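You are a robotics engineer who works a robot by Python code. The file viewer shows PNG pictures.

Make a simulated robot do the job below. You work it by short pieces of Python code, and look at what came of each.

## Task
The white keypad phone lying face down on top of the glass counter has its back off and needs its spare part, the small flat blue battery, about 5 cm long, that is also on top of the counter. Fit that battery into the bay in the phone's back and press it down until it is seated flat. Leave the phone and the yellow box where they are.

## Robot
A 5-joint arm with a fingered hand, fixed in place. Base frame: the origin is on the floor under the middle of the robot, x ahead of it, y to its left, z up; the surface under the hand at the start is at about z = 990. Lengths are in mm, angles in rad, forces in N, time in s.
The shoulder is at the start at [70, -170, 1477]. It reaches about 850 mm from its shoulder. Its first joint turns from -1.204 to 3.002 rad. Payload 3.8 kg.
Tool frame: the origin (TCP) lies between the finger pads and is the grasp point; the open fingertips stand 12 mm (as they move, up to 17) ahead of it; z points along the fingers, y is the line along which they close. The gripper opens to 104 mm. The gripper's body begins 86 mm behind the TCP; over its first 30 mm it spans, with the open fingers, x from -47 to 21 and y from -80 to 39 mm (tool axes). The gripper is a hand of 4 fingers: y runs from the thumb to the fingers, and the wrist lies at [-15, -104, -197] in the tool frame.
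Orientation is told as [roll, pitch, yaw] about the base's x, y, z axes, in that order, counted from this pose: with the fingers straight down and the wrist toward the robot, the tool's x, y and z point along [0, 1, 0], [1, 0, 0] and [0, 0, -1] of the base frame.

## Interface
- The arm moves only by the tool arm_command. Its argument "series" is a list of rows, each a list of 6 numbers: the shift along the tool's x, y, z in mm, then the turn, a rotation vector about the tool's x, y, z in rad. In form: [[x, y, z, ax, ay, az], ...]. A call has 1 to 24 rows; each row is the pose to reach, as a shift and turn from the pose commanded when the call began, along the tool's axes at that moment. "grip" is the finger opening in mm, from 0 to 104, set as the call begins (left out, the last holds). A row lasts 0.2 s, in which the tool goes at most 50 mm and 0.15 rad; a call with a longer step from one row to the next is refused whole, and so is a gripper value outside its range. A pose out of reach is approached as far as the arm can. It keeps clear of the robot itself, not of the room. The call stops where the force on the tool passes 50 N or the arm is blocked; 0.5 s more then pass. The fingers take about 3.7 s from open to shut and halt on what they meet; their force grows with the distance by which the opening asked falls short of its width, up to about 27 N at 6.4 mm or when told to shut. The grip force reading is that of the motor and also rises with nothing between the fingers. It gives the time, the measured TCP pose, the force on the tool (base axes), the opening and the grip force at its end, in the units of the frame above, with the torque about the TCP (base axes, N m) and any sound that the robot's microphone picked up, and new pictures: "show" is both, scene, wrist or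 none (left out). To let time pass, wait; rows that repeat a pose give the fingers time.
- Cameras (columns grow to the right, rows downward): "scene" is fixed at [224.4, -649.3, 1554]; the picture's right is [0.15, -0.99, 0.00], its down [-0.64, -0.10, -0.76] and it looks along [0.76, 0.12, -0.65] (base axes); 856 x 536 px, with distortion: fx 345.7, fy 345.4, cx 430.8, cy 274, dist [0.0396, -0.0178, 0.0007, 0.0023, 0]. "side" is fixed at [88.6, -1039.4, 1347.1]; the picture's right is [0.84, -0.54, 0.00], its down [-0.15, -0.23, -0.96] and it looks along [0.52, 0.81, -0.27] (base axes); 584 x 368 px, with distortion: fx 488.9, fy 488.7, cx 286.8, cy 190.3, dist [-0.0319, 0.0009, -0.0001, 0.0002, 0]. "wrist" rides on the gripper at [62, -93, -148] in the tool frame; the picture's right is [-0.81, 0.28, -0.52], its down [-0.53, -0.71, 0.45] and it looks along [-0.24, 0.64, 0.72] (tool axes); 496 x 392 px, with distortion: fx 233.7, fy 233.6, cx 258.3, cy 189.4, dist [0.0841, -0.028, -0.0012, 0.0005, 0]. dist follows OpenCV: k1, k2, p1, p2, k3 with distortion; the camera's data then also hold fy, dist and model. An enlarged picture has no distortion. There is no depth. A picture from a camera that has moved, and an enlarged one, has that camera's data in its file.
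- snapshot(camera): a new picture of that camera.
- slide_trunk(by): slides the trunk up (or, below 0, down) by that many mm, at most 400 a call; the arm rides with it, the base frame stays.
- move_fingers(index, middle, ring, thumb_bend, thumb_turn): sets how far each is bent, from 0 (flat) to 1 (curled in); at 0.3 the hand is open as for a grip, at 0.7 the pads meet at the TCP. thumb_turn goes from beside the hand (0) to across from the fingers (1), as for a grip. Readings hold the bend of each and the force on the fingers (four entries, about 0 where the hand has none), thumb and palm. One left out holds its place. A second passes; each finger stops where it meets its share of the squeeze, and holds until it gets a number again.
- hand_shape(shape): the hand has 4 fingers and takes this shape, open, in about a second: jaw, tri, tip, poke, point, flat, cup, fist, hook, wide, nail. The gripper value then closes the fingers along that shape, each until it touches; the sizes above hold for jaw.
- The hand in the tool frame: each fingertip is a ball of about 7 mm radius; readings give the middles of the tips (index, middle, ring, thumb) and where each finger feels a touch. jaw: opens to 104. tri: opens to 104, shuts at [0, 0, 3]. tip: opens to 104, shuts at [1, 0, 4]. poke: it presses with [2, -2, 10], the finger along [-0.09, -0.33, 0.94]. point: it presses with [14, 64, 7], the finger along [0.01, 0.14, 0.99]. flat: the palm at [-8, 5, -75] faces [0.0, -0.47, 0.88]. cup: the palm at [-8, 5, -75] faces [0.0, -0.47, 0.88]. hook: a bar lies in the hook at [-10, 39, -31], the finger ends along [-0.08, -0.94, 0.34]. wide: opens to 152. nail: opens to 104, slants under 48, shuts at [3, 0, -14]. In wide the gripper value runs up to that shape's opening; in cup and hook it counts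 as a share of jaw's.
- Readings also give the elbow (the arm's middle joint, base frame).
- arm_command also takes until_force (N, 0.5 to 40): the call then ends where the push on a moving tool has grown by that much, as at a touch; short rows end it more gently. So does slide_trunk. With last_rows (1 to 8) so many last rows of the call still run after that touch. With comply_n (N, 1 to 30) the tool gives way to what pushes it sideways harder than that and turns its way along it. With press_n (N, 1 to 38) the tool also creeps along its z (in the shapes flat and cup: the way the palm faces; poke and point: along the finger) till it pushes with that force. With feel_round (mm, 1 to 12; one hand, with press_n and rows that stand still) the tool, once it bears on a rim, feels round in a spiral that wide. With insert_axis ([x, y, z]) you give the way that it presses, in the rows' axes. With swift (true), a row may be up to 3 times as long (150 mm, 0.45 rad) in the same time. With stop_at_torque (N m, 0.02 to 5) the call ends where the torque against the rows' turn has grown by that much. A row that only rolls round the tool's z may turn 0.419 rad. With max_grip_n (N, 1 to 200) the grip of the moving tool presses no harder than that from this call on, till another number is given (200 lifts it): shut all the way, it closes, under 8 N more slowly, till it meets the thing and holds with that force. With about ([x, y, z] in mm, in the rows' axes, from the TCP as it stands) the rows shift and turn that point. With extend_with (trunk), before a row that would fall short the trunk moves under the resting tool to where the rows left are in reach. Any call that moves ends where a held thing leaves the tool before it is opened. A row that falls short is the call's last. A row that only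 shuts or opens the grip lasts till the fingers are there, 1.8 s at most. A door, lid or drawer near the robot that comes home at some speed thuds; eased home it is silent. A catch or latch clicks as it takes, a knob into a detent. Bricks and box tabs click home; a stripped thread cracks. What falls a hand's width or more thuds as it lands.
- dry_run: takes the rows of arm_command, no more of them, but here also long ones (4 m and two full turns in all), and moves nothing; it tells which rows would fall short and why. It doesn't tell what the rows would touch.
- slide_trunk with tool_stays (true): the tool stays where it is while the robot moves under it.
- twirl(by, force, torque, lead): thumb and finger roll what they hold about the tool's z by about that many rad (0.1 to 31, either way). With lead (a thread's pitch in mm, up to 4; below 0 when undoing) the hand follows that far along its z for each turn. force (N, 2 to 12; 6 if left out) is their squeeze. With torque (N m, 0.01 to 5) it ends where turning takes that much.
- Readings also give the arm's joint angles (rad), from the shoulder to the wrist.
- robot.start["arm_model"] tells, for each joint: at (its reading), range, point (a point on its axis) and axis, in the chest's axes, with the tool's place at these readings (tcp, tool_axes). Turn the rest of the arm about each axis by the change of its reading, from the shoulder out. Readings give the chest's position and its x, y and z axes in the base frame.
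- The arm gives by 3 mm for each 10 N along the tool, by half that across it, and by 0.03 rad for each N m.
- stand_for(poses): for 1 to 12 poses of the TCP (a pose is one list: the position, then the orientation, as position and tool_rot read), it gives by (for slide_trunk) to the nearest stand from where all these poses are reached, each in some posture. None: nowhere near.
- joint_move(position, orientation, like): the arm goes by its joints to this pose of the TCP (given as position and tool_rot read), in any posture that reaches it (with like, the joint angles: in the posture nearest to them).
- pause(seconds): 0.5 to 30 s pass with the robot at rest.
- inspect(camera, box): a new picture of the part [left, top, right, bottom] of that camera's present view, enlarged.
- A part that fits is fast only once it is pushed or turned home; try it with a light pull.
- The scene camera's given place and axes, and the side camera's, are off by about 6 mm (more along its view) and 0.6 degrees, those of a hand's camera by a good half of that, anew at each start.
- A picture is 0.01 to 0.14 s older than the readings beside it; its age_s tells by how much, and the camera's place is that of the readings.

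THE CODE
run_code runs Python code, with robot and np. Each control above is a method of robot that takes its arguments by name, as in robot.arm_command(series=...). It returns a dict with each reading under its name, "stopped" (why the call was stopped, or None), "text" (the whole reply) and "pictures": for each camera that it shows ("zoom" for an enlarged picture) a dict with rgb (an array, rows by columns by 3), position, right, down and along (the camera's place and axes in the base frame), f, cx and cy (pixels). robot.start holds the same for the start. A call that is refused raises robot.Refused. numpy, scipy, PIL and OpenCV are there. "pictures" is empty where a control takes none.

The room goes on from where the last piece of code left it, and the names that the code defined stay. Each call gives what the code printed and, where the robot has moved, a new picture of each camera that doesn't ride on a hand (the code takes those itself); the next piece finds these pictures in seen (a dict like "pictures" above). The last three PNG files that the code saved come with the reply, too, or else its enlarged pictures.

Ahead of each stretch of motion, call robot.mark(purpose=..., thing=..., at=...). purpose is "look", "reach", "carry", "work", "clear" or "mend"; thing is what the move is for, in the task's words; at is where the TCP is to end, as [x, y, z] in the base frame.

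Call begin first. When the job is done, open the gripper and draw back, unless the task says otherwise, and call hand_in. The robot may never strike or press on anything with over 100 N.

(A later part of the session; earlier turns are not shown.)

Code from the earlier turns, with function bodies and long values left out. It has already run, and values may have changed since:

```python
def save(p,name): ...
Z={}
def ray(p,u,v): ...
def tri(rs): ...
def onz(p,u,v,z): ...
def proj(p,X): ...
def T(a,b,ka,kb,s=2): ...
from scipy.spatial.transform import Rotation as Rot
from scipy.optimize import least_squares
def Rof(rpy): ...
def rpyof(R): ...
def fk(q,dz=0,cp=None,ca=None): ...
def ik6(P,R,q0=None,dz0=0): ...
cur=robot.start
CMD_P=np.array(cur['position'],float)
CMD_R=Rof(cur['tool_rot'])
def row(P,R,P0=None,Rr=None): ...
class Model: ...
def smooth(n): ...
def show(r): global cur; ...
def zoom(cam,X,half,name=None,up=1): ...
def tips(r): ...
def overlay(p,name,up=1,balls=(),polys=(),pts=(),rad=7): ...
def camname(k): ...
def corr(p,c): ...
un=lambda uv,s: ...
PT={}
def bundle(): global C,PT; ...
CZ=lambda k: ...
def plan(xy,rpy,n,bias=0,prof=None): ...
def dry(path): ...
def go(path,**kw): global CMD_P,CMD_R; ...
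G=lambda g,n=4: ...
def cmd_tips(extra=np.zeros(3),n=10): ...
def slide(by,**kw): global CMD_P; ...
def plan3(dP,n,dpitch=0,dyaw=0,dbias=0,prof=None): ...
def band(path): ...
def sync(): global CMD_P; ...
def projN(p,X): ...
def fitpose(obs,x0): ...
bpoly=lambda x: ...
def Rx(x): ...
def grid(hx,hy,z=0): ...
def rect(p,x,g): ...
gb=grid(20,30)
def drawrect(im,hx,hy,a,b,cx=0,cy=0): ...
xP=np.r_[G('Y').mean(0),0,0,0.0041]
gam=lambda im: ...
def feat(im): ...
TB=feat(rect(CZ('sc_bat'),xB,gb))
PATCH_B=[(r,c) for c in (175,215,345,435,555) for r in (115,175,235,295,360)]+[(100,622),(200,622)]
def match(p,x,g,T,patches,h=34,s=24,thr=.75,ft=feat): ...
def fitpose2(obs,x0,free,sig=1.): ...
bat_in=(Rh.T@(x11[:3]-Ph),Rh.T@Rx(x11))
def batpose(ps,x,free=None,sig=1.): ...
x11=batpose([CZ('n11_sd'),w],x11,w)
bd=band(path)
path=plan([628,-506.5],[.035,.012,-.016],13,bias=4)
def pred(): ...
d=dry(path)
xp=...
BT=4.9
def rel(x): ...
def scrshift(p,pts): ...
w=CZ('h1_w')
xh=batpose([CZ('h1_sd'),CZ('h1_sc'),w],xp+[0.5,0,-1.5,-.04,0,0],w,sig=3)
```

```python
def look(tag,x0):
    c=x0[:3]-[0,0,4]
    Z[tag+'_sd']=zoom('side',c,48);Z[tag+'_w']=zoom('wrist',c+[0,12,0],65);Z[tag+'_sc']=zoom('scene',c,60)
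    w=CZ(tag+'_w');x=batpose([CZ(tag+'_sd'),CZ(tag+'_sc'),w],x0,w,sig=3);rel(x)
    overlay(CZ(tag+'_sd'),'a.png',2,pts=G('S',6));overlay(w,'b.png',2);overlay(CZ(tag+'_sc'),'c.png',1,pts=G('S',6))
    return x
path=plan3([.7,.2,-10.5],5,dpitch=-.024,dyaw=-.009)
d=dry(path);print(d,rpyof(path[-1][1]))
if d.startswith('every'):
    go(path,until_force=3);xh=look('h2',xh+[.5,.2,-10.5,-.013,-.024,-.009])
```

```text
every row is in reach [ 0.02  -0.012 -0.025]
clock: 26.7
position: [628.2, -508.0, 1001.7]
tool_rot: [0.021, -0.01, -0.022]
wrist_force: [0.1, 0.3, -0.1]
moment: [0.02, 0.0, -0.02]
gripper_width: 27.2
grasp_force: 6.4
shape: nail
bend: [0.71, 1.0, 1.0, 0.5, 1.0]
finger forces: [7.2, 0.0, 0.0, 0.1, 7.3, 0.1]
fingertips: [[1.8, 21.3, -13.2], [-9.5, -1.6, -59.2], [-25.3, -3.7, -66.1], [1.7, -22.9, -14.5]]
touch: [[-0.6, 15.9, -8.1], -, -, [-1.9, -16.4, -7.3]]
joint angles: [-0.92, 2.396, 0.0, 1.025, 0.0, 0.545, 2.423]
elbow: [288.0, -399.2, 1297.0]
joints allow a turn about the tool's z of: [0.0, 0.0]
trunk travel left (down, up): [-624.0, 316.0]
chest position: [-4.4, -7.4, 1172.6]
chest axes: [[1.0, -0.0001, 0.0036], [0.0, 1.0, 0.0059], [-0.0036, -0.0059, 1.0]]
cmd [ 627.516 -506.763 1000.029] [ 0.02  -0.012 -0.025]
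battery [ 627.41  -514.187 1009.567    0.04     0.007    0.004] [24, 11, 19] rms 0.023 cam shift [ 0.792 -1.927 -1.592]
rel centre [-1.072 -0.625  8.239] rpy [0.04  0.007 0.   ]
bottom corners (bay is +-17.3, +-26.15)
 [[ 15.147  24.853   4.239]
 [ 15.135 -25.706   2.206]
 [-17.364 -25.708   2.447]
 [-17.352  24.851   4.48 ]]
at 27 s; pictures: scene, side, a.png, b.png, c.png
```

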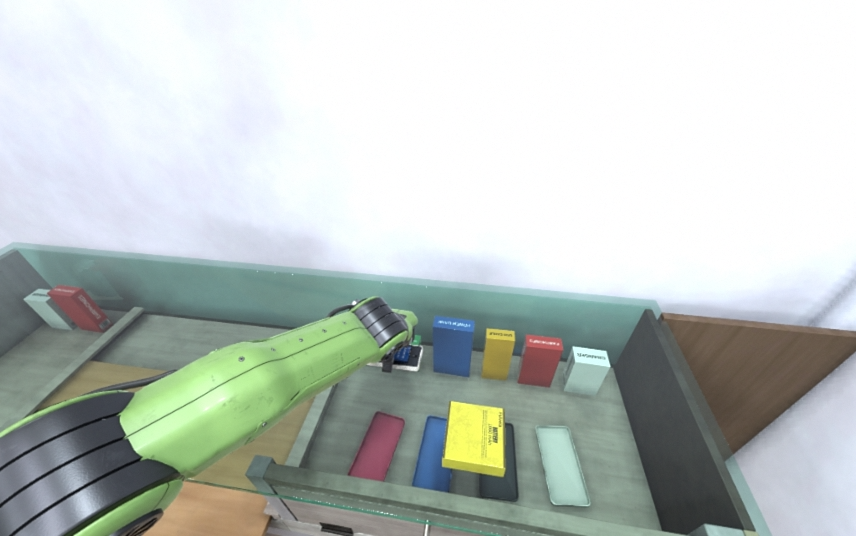

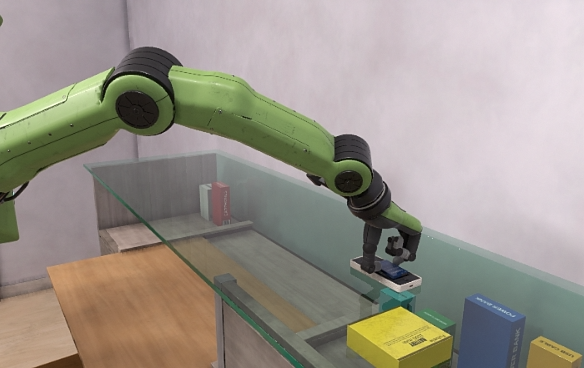

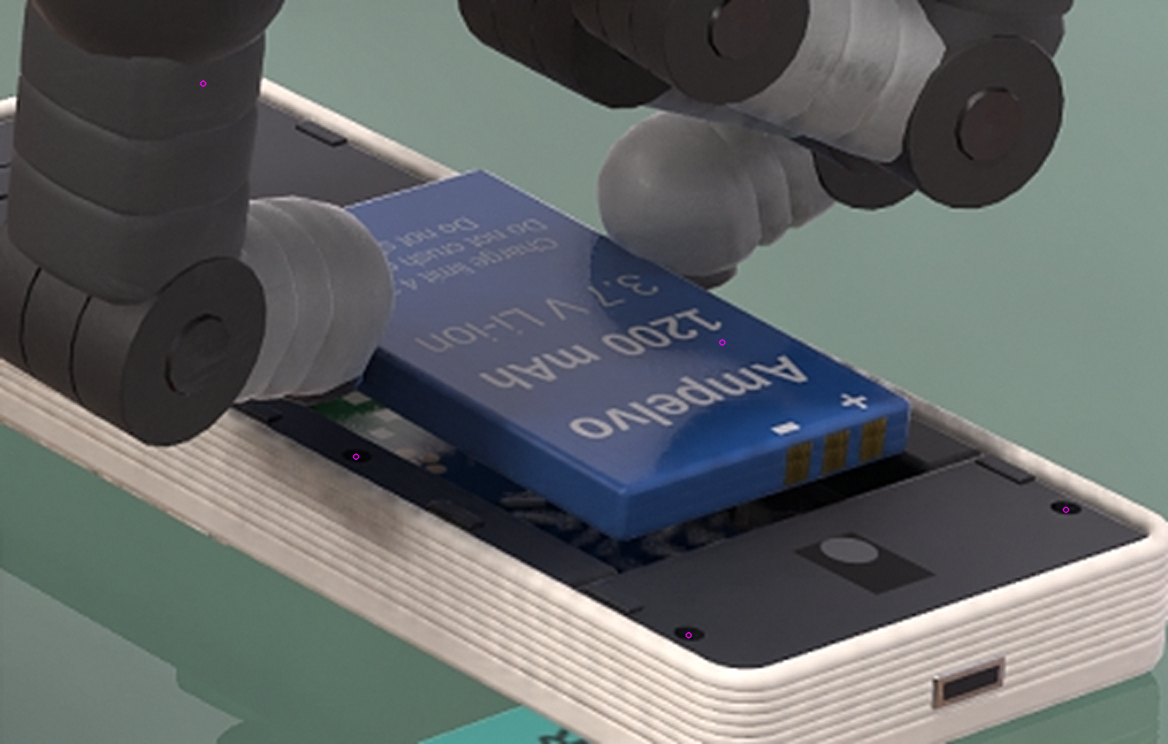

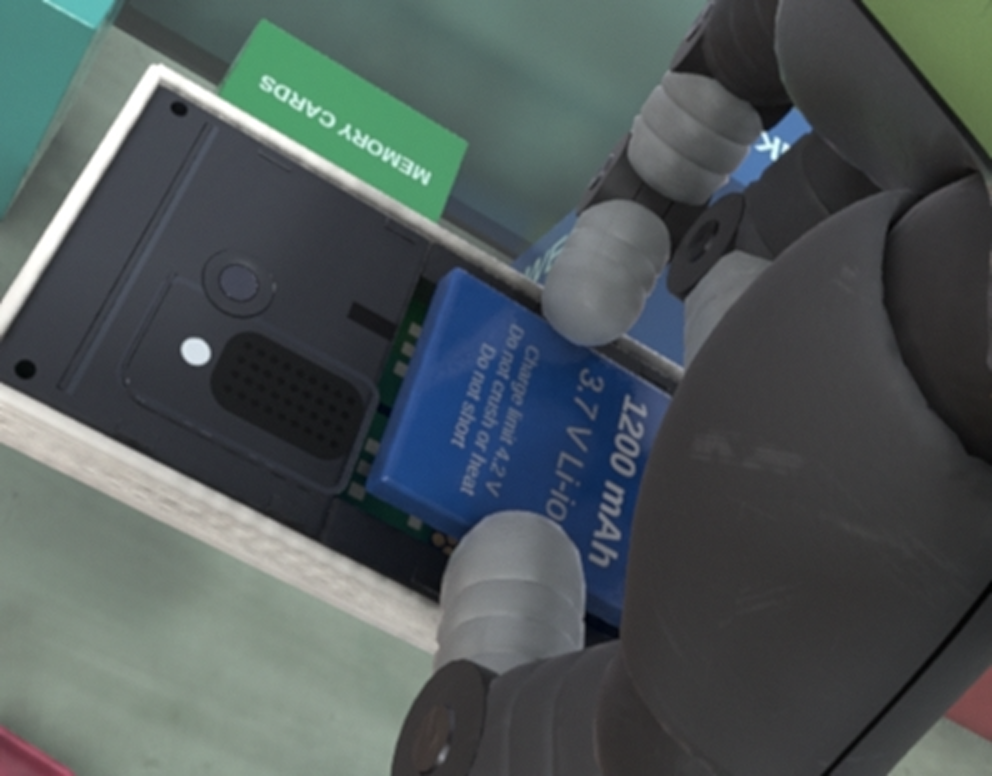

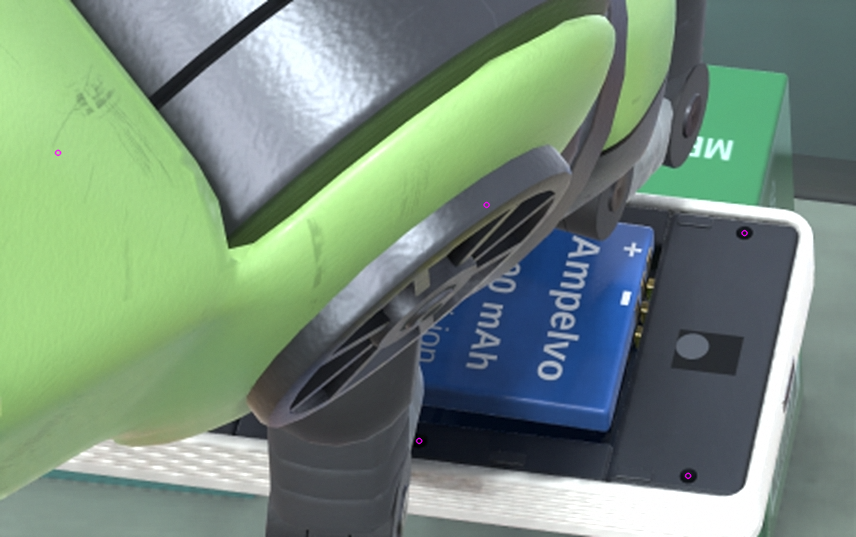

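```python
path=plan3([1.1,.45,-1.0],1)+plan3([1.2,.5,-2.2],1)+plan3([1.2,.5,-3.0],1)
d=dry(path);print(d,rpyof(path[-1][1]))
if d.startswith('every'):
    go(path,until_force=2.5);xh=look('h3',xh+[1.1,.5,-3,-.005,0,0])
```

```text
every row is in reach [ 0.013 -0.012 -0.025]
clock: 27.6
position: [629.2, -504.9, 997.0]
tool_rot: [0.011, -0.015, -0.025]
wrist_force: [1.4, -0.7, 0.5]
moment: [0.0, -0.03, -0.05]
gripper_width: 27.5
grasp_force: 5.7
shape: nail
bend: [0.71, 1.0, 1.0, 0.5, 1.0]
finger forces: [8.5, 0.1, 0.0, 0.0, 7.8, 0.0]
fingertips: [[1.8, 21.3, -13.2], [-9.5, -1.6, -59.2], [-25.3, -3.7, -66.1], [1.7, -22.9, -14.5]]
touch: [[-1.2, 16.8, -9.0], -, -, [-0.8, -16.2, -8.0]]
joint angles: [-0.925, 2.402, 0.0, 1.035, 0.0, 0.522, 2.424]
elbow: [286.9, -399.3, 1299.0]
joints allow a turn about the tool's z of: [0.0, 0.0]
trunk travel left (down, up): [-624.0, 316.0]
chest position: [-4.4, -7.4, 1172.6]
chest axes: [[1.0, -0.0001, 0.0036], [0.0, 1.0, 0.0059], [-0.0036, -0.0059, 1.0]]
cmd [ 628.716 -506.263  997.029] [ 0.013 -0.012 -0.025]
battery [ 629.357 -512.279 1005.12     0.062    0.003    0.003] [24, 11, 19] rms 0.017 cam shift [-0.327 -0.799 -1.059]
rel centre [0.883 1.276 3.792] rpy [ 0.062  0.003 -0.001]
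bottom corners (bay is +-17.3, +-26.15)
 [[ 17.137  26.821   0.417]
 [ 17.094 -23.681  -2.726]
 [-15.405 -23.66   -2.615]
 [-15.362  26.842   0.528]]
at 28 s; pictures: scene, side, a.png, b.png, c.png
```

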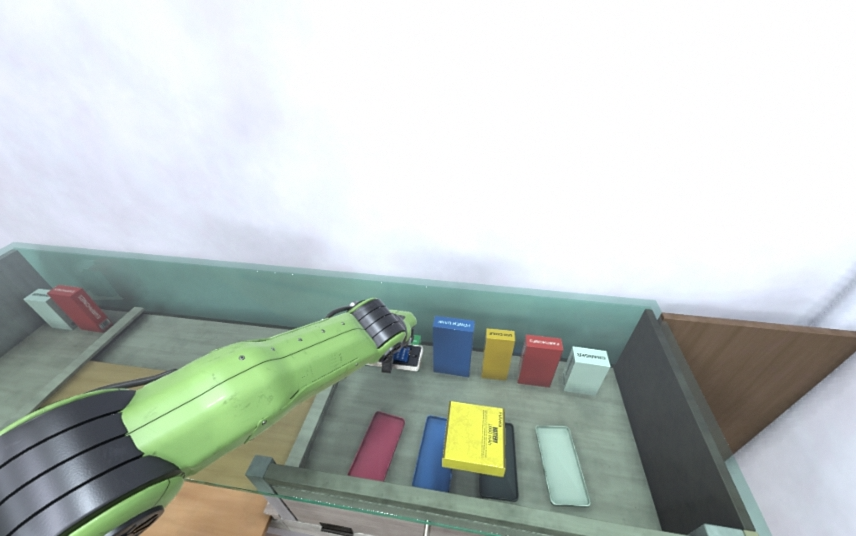

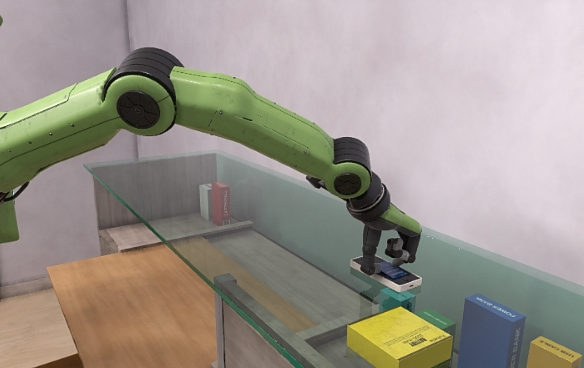

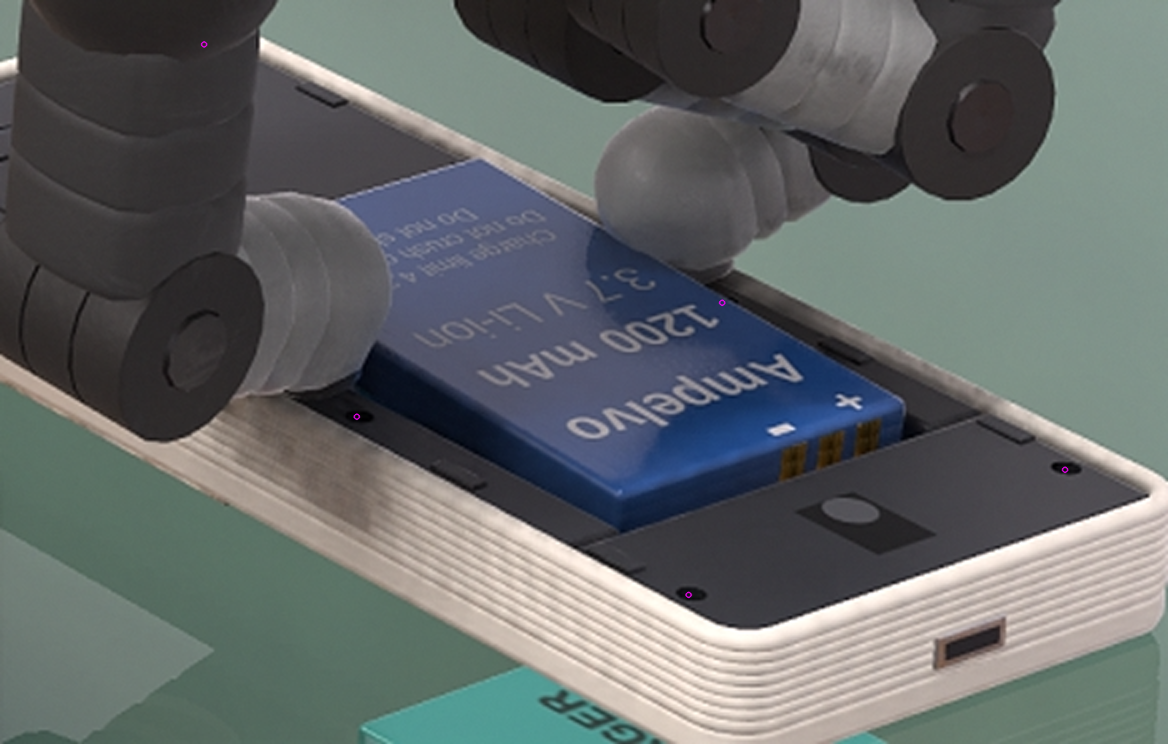

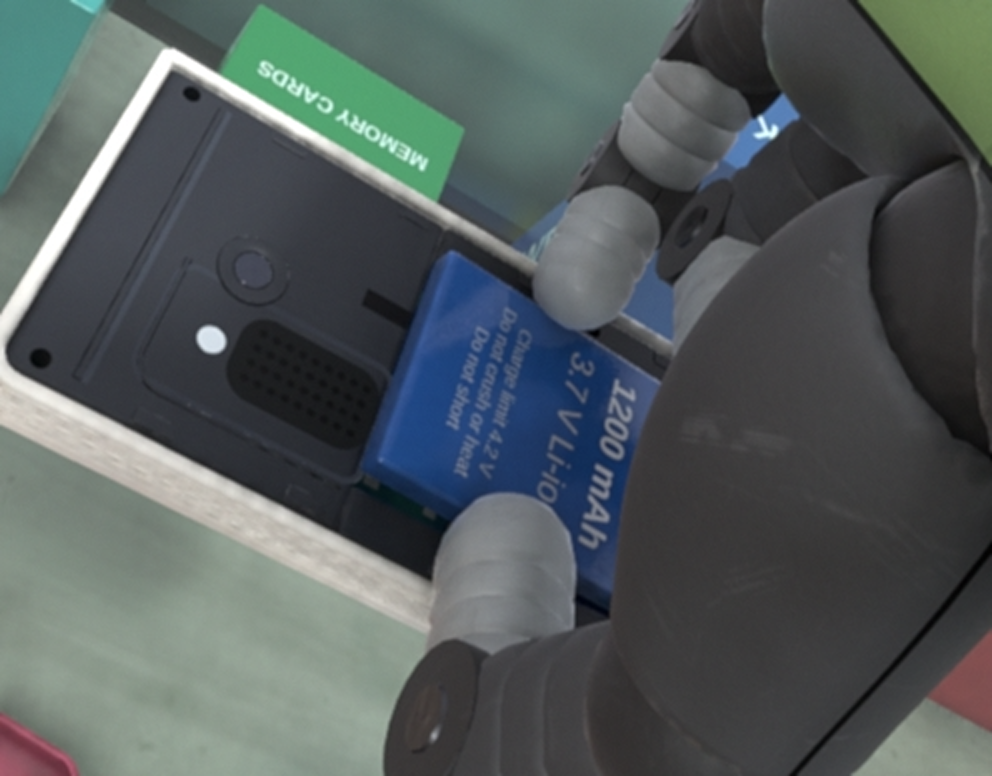

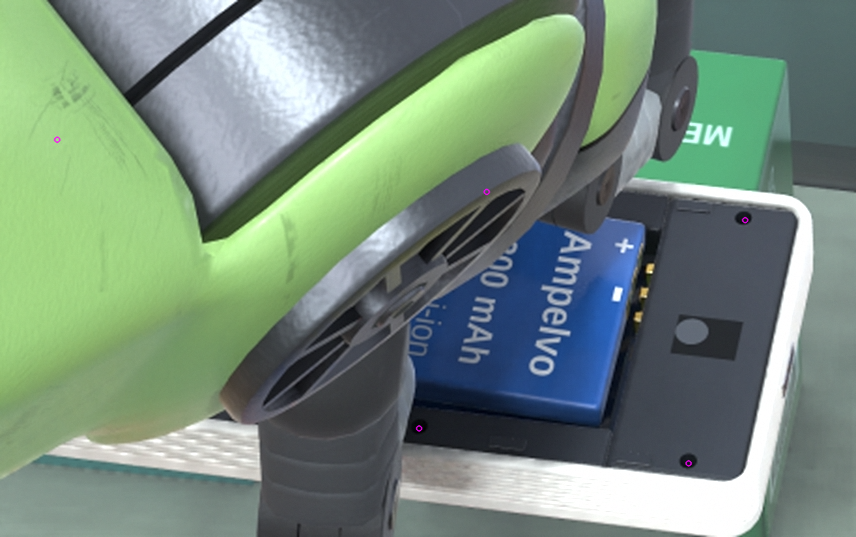

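```python
path=plan3([-.5,-1.5,.3],2,prof=[.55,1])
d=dry(path);print(d,rpyof(path[-1][1]))
if d.startswith('every'):
    go(path);xh=look('h4',xh+[-.4,-1.3,0,0,0,0])
```

```text
every row is in reach [ 0.012 -0.012 -0.025]
clock: 28.4
position: [628.6, -507.8, 996.9]
tool_rot: [0.009, -0.012, -0.026]
wrist_force: [0.2, 0.2, -0.3]
moment: [-0.02, -0.04, -0.02]
gripper_width: 27.5
grasp_force: 6.1
shape: nail
bend: [0.71, 1.0, 1.0, 0.5, 1.0]
finger forces: [7.2, 0.0, 0.0, 0.0, 7.3, 0.1]
fingertips: [[1.8, 21.3, -13.2], [-9.5, -1.6, -59.2], [-25.3, -3.7, -66.1], [1.7, -22.9, -14.5]]
touch: [[-0.1, 15.7, -8.0], -, -, [-1.9, -17.8, -7.9]]
joint angles: [-0.927, 2.398, 0.0, 1.026, 0.0, 0.529, 2.421]
elbow: [287.2, -400.1, 1297.4]
joints allow a turn about the tool's z of: [0.0, 0.0]
trunk travel left (down, up): [-624.0, 316.0]
chest position: [-4.4, -7.3, 1172.6]
chest axes: [[1.0, 0.0, 0.0035], [0.0, 1.0, 0.0058], [-0.0035, -0.0058, 1.0]]
cmd [ 628.216 -507.763  997.329] [ 0.012 -0.012 -0.025]
battery [ 628.658 -514.558 1005.376    0.026    0.008    0.004] [24, 11, 19] rms 0.017 cam shift [ 0.853 -1.352 -0.779]
rel centre [ 0.175 -1.     4.048] rpy [ 0.026  0.008 -0.   ]
bottom corners (bay is +-17.3, +-26.15)
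 [[ 16.389  24.419  -0.324]
 [ 16.376 -26.164  -1.651]
 [-16.123 -26.162  -1.377]
 [-16.109  24.42   -0.05 ]]
at 28 s; pictures: scene, side, a.png, b.png, c.png
```

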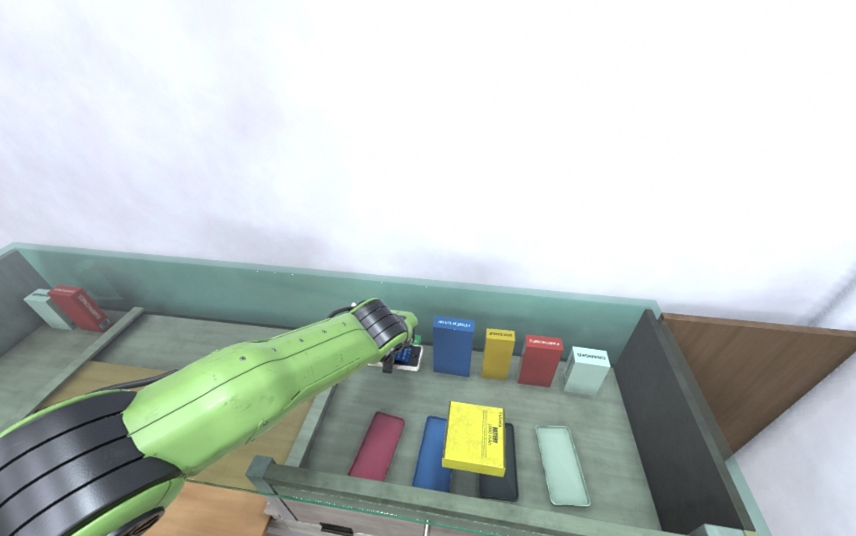

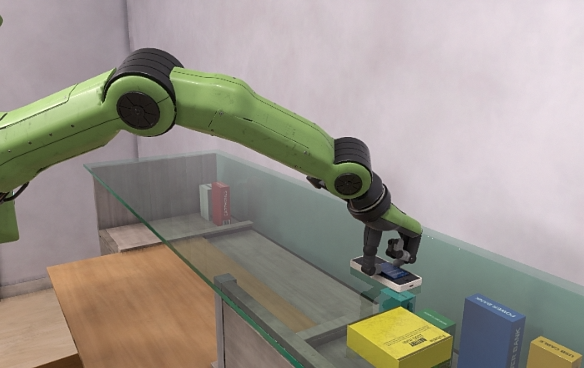

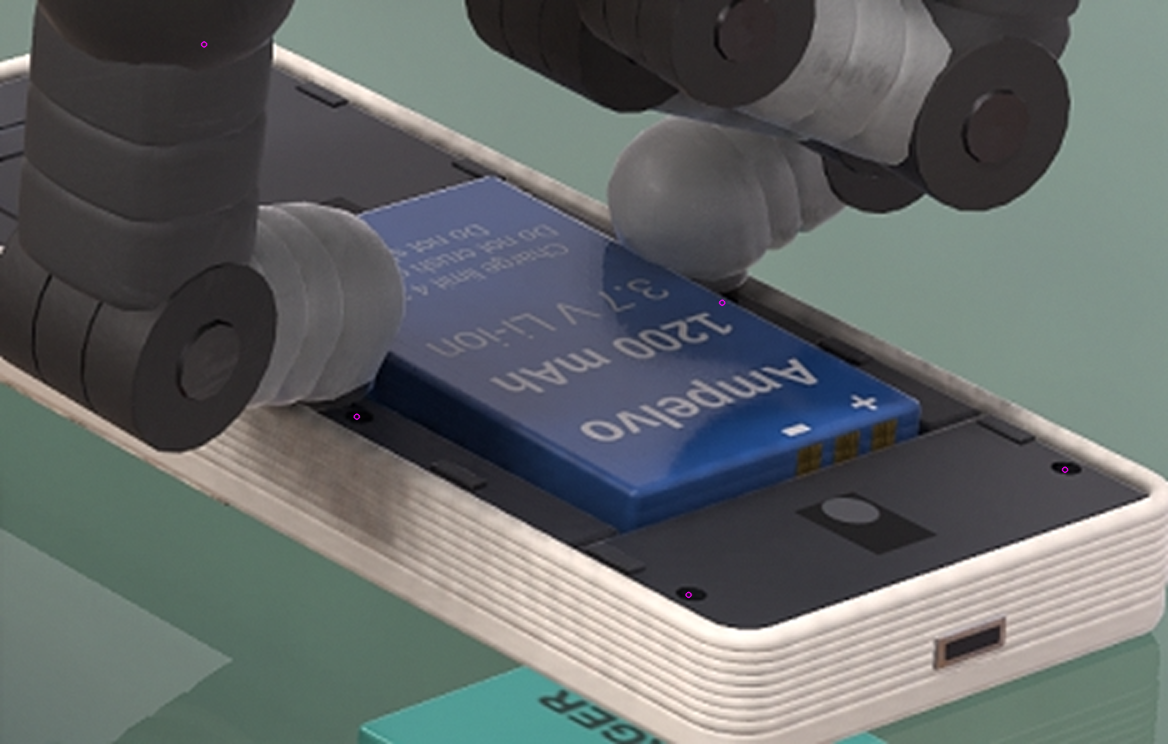

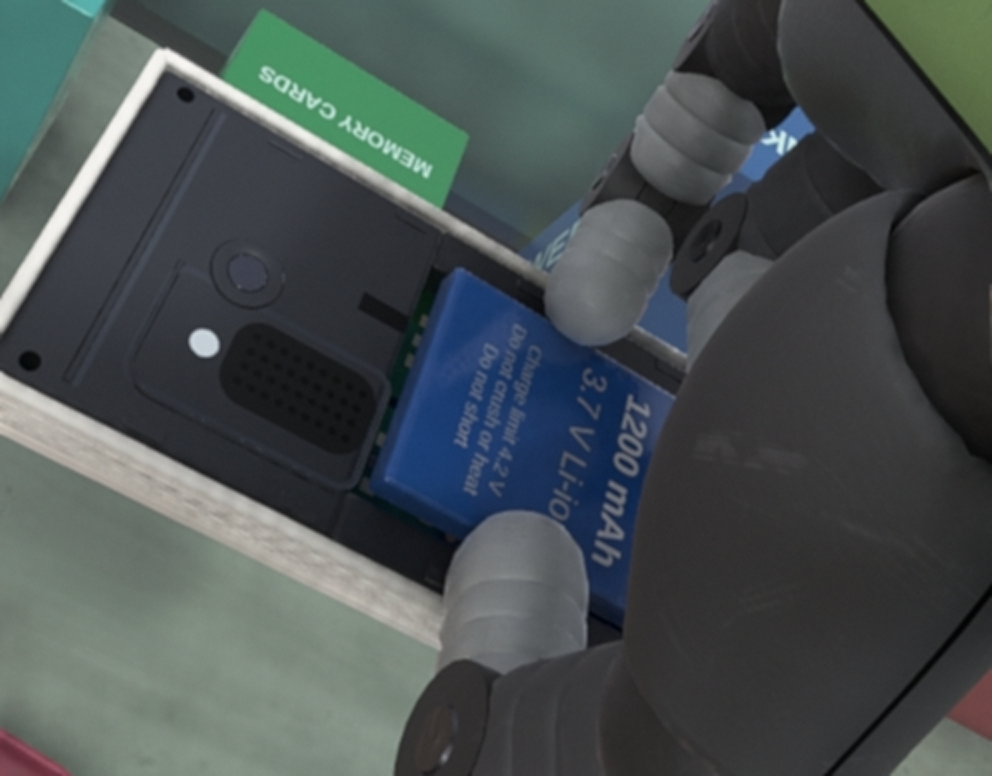

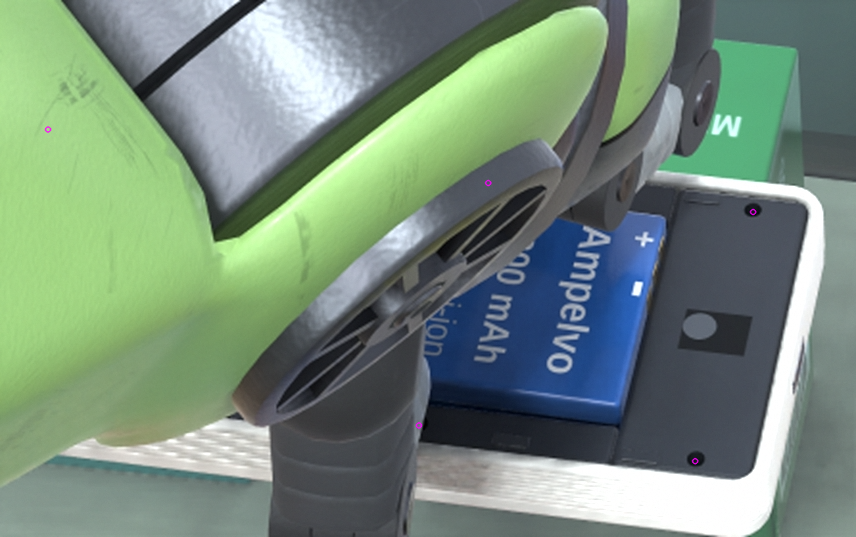

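```python
robot.mark(purpose='clear',thing='the small flat blue battery',at=[630,-516,1026])
path=[(CMD_P,CMD_R)]*2+plan3([0,0,4],1)+plan3([.5,-2,12],1)+plan3([1.3,-5,20],1)+plan3([1.8,-7.3,26],1)+plan3([2,-8,29],1)
d=dry(path);print(d,rpyof(path[-1][1]))
if d.startswith('every'):
    go(path,grip=39);xh=look('h5',xh+[0,0,-3,-.026,0,0])
```

```text
every row is in reach [ 0.029 -0.012 -0.025]
clock: 30.9
position: [629.9, -517.2, 1024.8]
tool_rot: [0.029, -0.011, -0.023]
wrist_force: [-0.4, -0.2, -0.9]
moment: [0.03, 0.0, 0.01]
gripper_width: 38.9
grasp_force: 0.0
shape: nail
bend: [0.65, 0.93, 0.95, 0.44, 1.0]
finger forces: [0.0, 0.0, 0.1, 0.0, 0.0, 0.1]
fingertips: [[1.2, 27.5, -13.5], [-8.8, -3.5, -48.9], [-24.4, -7.1, -54.9], [1.0, -27.2, -14.5]]
joint angles: [-0.911, 2.403, 0.0, 0.944, 0.0, 0.632, 2.436]
elbow: [287.3, -397.3, 1302.6]
joints allow a turn about the tool's z of: [0.0, 0.0]
trunk travel left (down, up): [-624.0, 316.0]
chest position: [-4.5, -7.4, 1172.6]
chest axes: [[1.0, 0.0, 0.0037], [0.0, 1.0, 0.0059], [-0.0037, -0.0059, 1.0]]
cmd [ 630.216 -515.763 1026.329] [ 0.029 -0.012 -0.025]
battery [ 628.34  -514.121 1002.503   -0.003    0.002    0.012] [27, 12, 24] rms 0.016 cam shift [ 0.013 -2.117 -0.325]
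rel centre [-0.141 -0.562  1.175] rpy [-0.003  0.002  0.008]
bottom corners (bay is +-17.3, +-26.15)
 [[ 15.901  24.851  -3.825]
 [ 16.299 -25.747  -3.679]
 [-16.2   -26.003  -3.625]
 [-16.598  24.595  -3.771]]
at 31 s; pictures: scene, side, a.png, b.png, c.png
```

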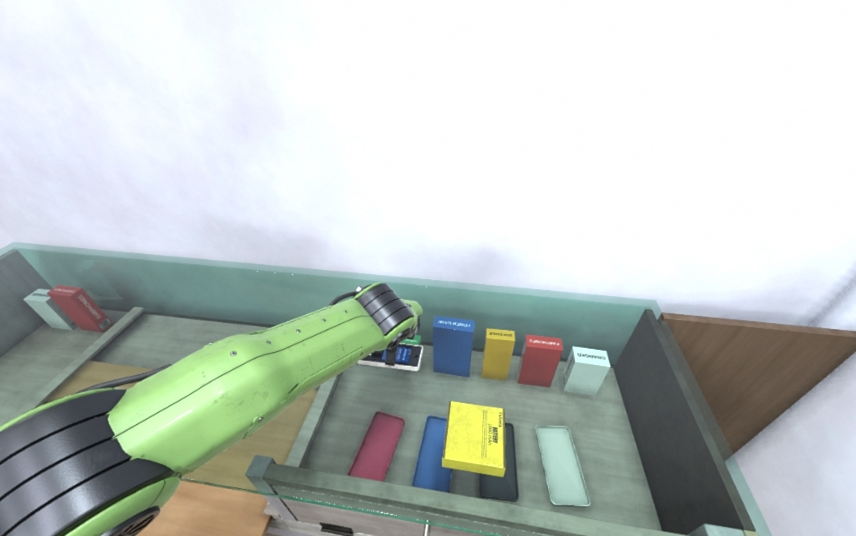

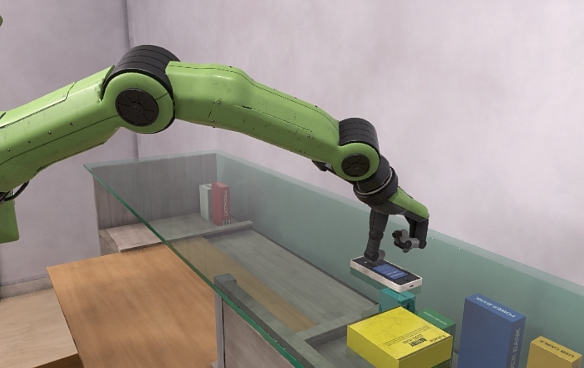

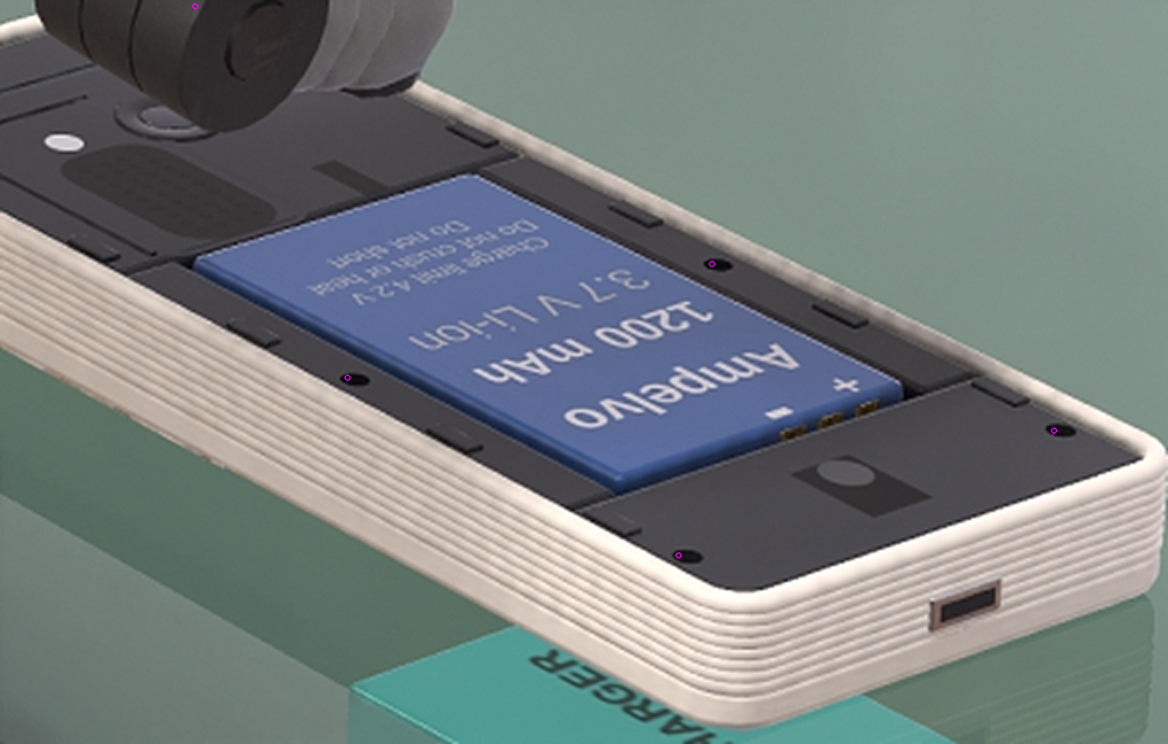

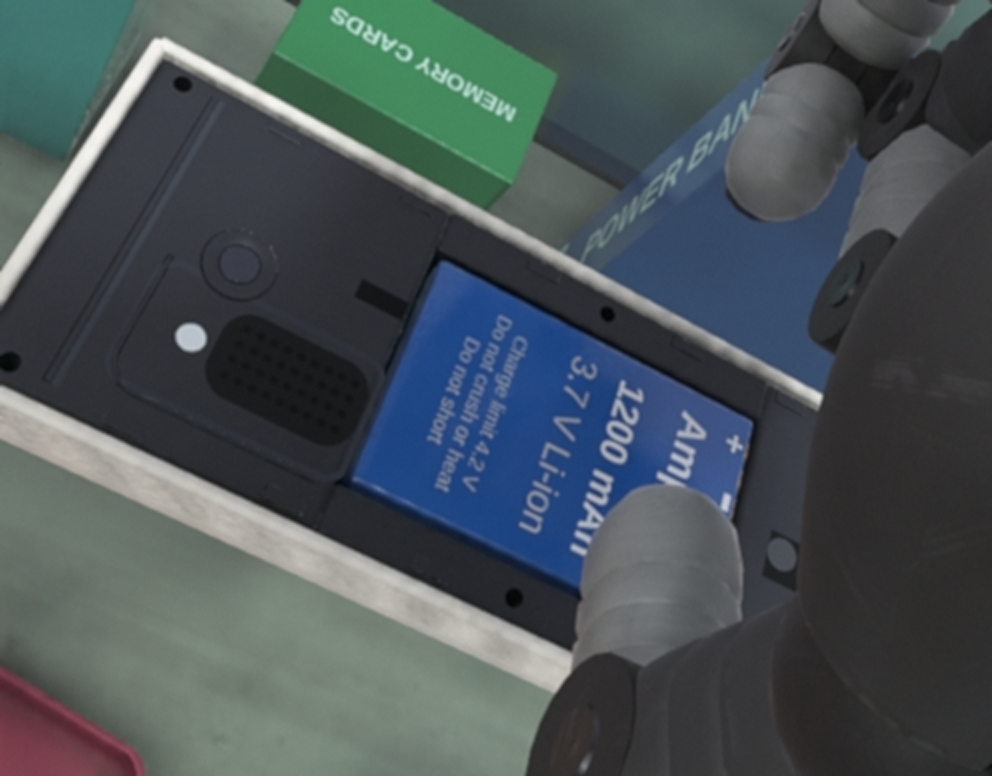

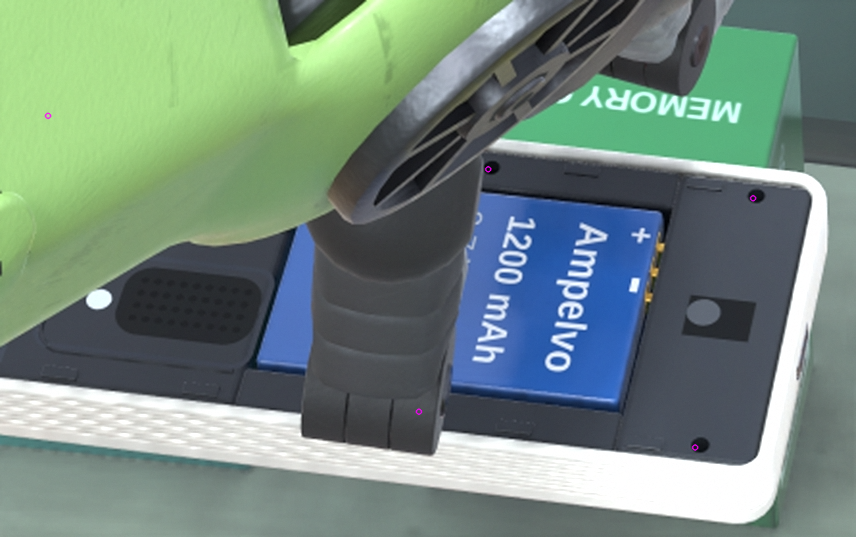

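```python
robot.mark(purpose='work',thing='the small flat blue battery',at=[630,-516,1009])
show(robot.hand_shape(shape='poke'));t=tips(cur);print(t)
gap=t[0,2]-7-xh[2];dxy=xh[:2]-t[0,:2];print('gap',gap,'dxy',dxy)
Z['p0_sd']=zoom('side',xh[:3]+[0,0,12],60);overlay(CZ('p0_sd'),'a.png',2,balls=t[[0]])
```

```text
clock: 32.5
position: [630.2, -517.3, 1025.3]
tool_rot: [0.03, -0.015, -0.026]
wrist_force: [-0.1, -0.1, -0.5]
moment: [0.0, 0.0, -0.03]
gripper_width: 0.0
grasp_force: 0.0
shape: poke
bend: [0.68, 0.9, 0.92, 1.0, 0.96]
finger forces: [0.0, 0.0, 0.0, 0.1, 0.1, 0.0]
fingertips: [[2.2, 7.6, 4.8], [-9.6, -3.9, -42.3], [-24.8, -8.0, -49.0], [10.5, 1.2, -38.5]]
joint angles: [-0.911, 2.403, 0.0, 0.942, 0.0, 0.632, 2.436]
elbow: [287.3, -397.3, 1302.6]
trunk travel left (down, up): [-624.0, 316.0]
chest position: [-4.4, -7.4, 1172.6]
chest axes: [[1.0, 0.0, 0.0036], [0.0, 1.0, 0.0059], [-0.0036, -0.0059, 1.0]]
[[ 637.928 -515.157 1020.683]
 [ 625.39  -528.043 1067.23 ]
 [ 620.798 -543.323 1073.409]
 [ 631.061 -507.979 1064.111]]
gap 11.179729294063918 dxy [-9.588  1.037]
at 33 s; pictures: scene, side, a.png
```

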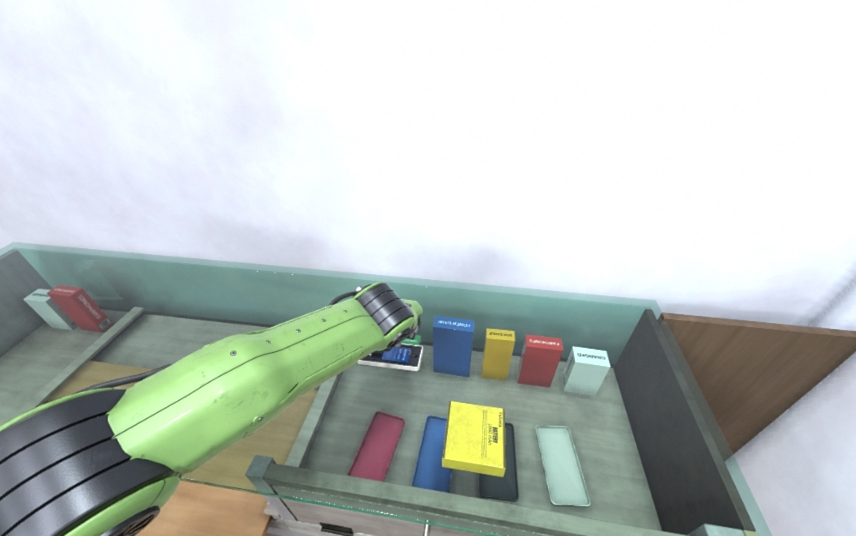

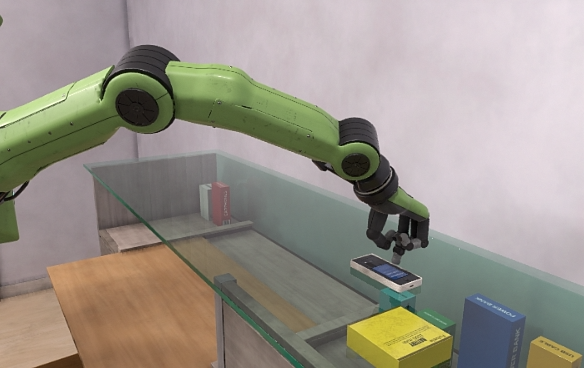

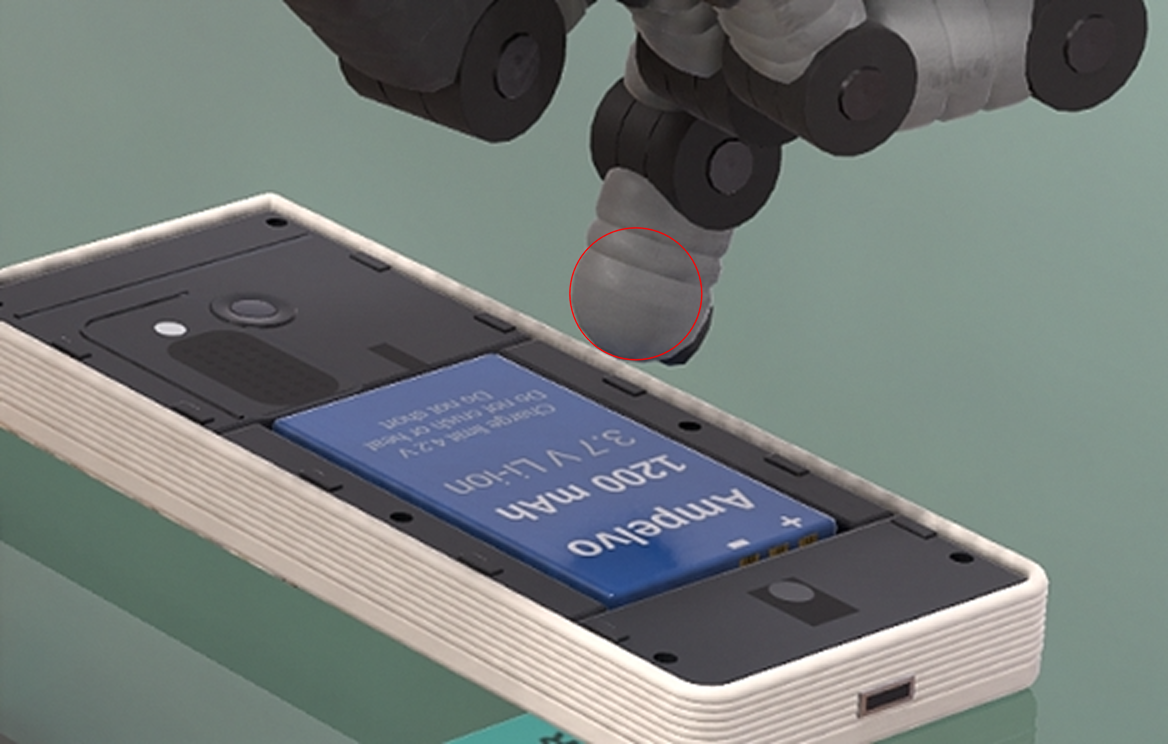

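```python
robot.mark(purpose='work',thing='the small flat blue battery',at=[620,-517,1010])
steps=[[-3,.2,-1.5],[-7.5,.5,-4.5],[-10,.6,-8]]+[[-10.3,.6,-z] for z in (10.3,11.6,12.7,13.7,14.6,15.5,16.3,17.1,17.9,18.7)]
path=sum([plan3(s,1) for s in steps],[])
d=dry(path);print(d,rpyof(path[-1][1]))
if d.startswith('every'):
    r=go(path,until_force=10);sync()
    if r['stopped']:
        k=int(np.argmin([abs(p[2]-CMD_P[2]) for p,R in path]));CMD_R=path[k][1]
    xq=look('p1',xh)
```

```text
every row is in reach [ 0.042 -0.012 -0.025]
clock: 35.6
position: [620.4, -515.2, 1011.8]
tool_rot: [0.044, -0.018, -0.025]
wrist_force: [0.4, -0.1, 6.2]
moment: [0.04, -0.02, -0.01]
gripper_width: 0.0
grasp_force: 0.0
shape: poke
bend: [0.71, 0.93, 0.95, 1.0, 1.0]
finger forces: [6.1, 0.1, 0.1, 0.0, 0.1, 0.1]
fingertips: [[2.9, -1.7, 2.6], [-8.5, -2.7, -47.4], [-25.3, -6.6, -55.6], [6.1, -3.9, -41.2]]
touch: [[5.1, 3.3, 9.9], -, -, -]
joint angles: [-0.894, 2.368, 0.0, 1.009, 0.0, 0.583, 2.412]
elbow: [278.0, -408.6, 1304.7]
joints allow a turn about the tool's z of: [0.0, 0.0]
trunk travel left (down, up): [-624.0, 316.0]
chest position: [-4.7, -6.7, 1172.5]
chest axes: [[1.0, -0.0001, 0.0043], [0.0001, 1.0, 0.0053], [-0.0043, -0.0053, 1.0]]
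heard: snap
cmd [ 619.916 -515.163 1007.629] [ 0.042 -0.012 -0.025]
cmd now [ 620.137 -515.557 1007.487]
battery [ 628.453 -514.01  1001.332   -0.003    0.001    0.024] [16, 4, 10] rms 0.02 cam shift [-0.425 -0.219  0.95 ]
rel centre [-0.028 -0.451  0.004] rpy [-0.003  0.001  0.02 ]
bottom corners (bay is +-17.3, +-26.15)
 [[ 15.704  25.158  -4.98 ]
 [ 16.722 -25.432  -4.85 ]
 [-15.771 -26.086  -4.812]
 [-16.79   24.504  -4.942]]
at 36 s; pictures: scene, side, a.png, b.png, c.png
```

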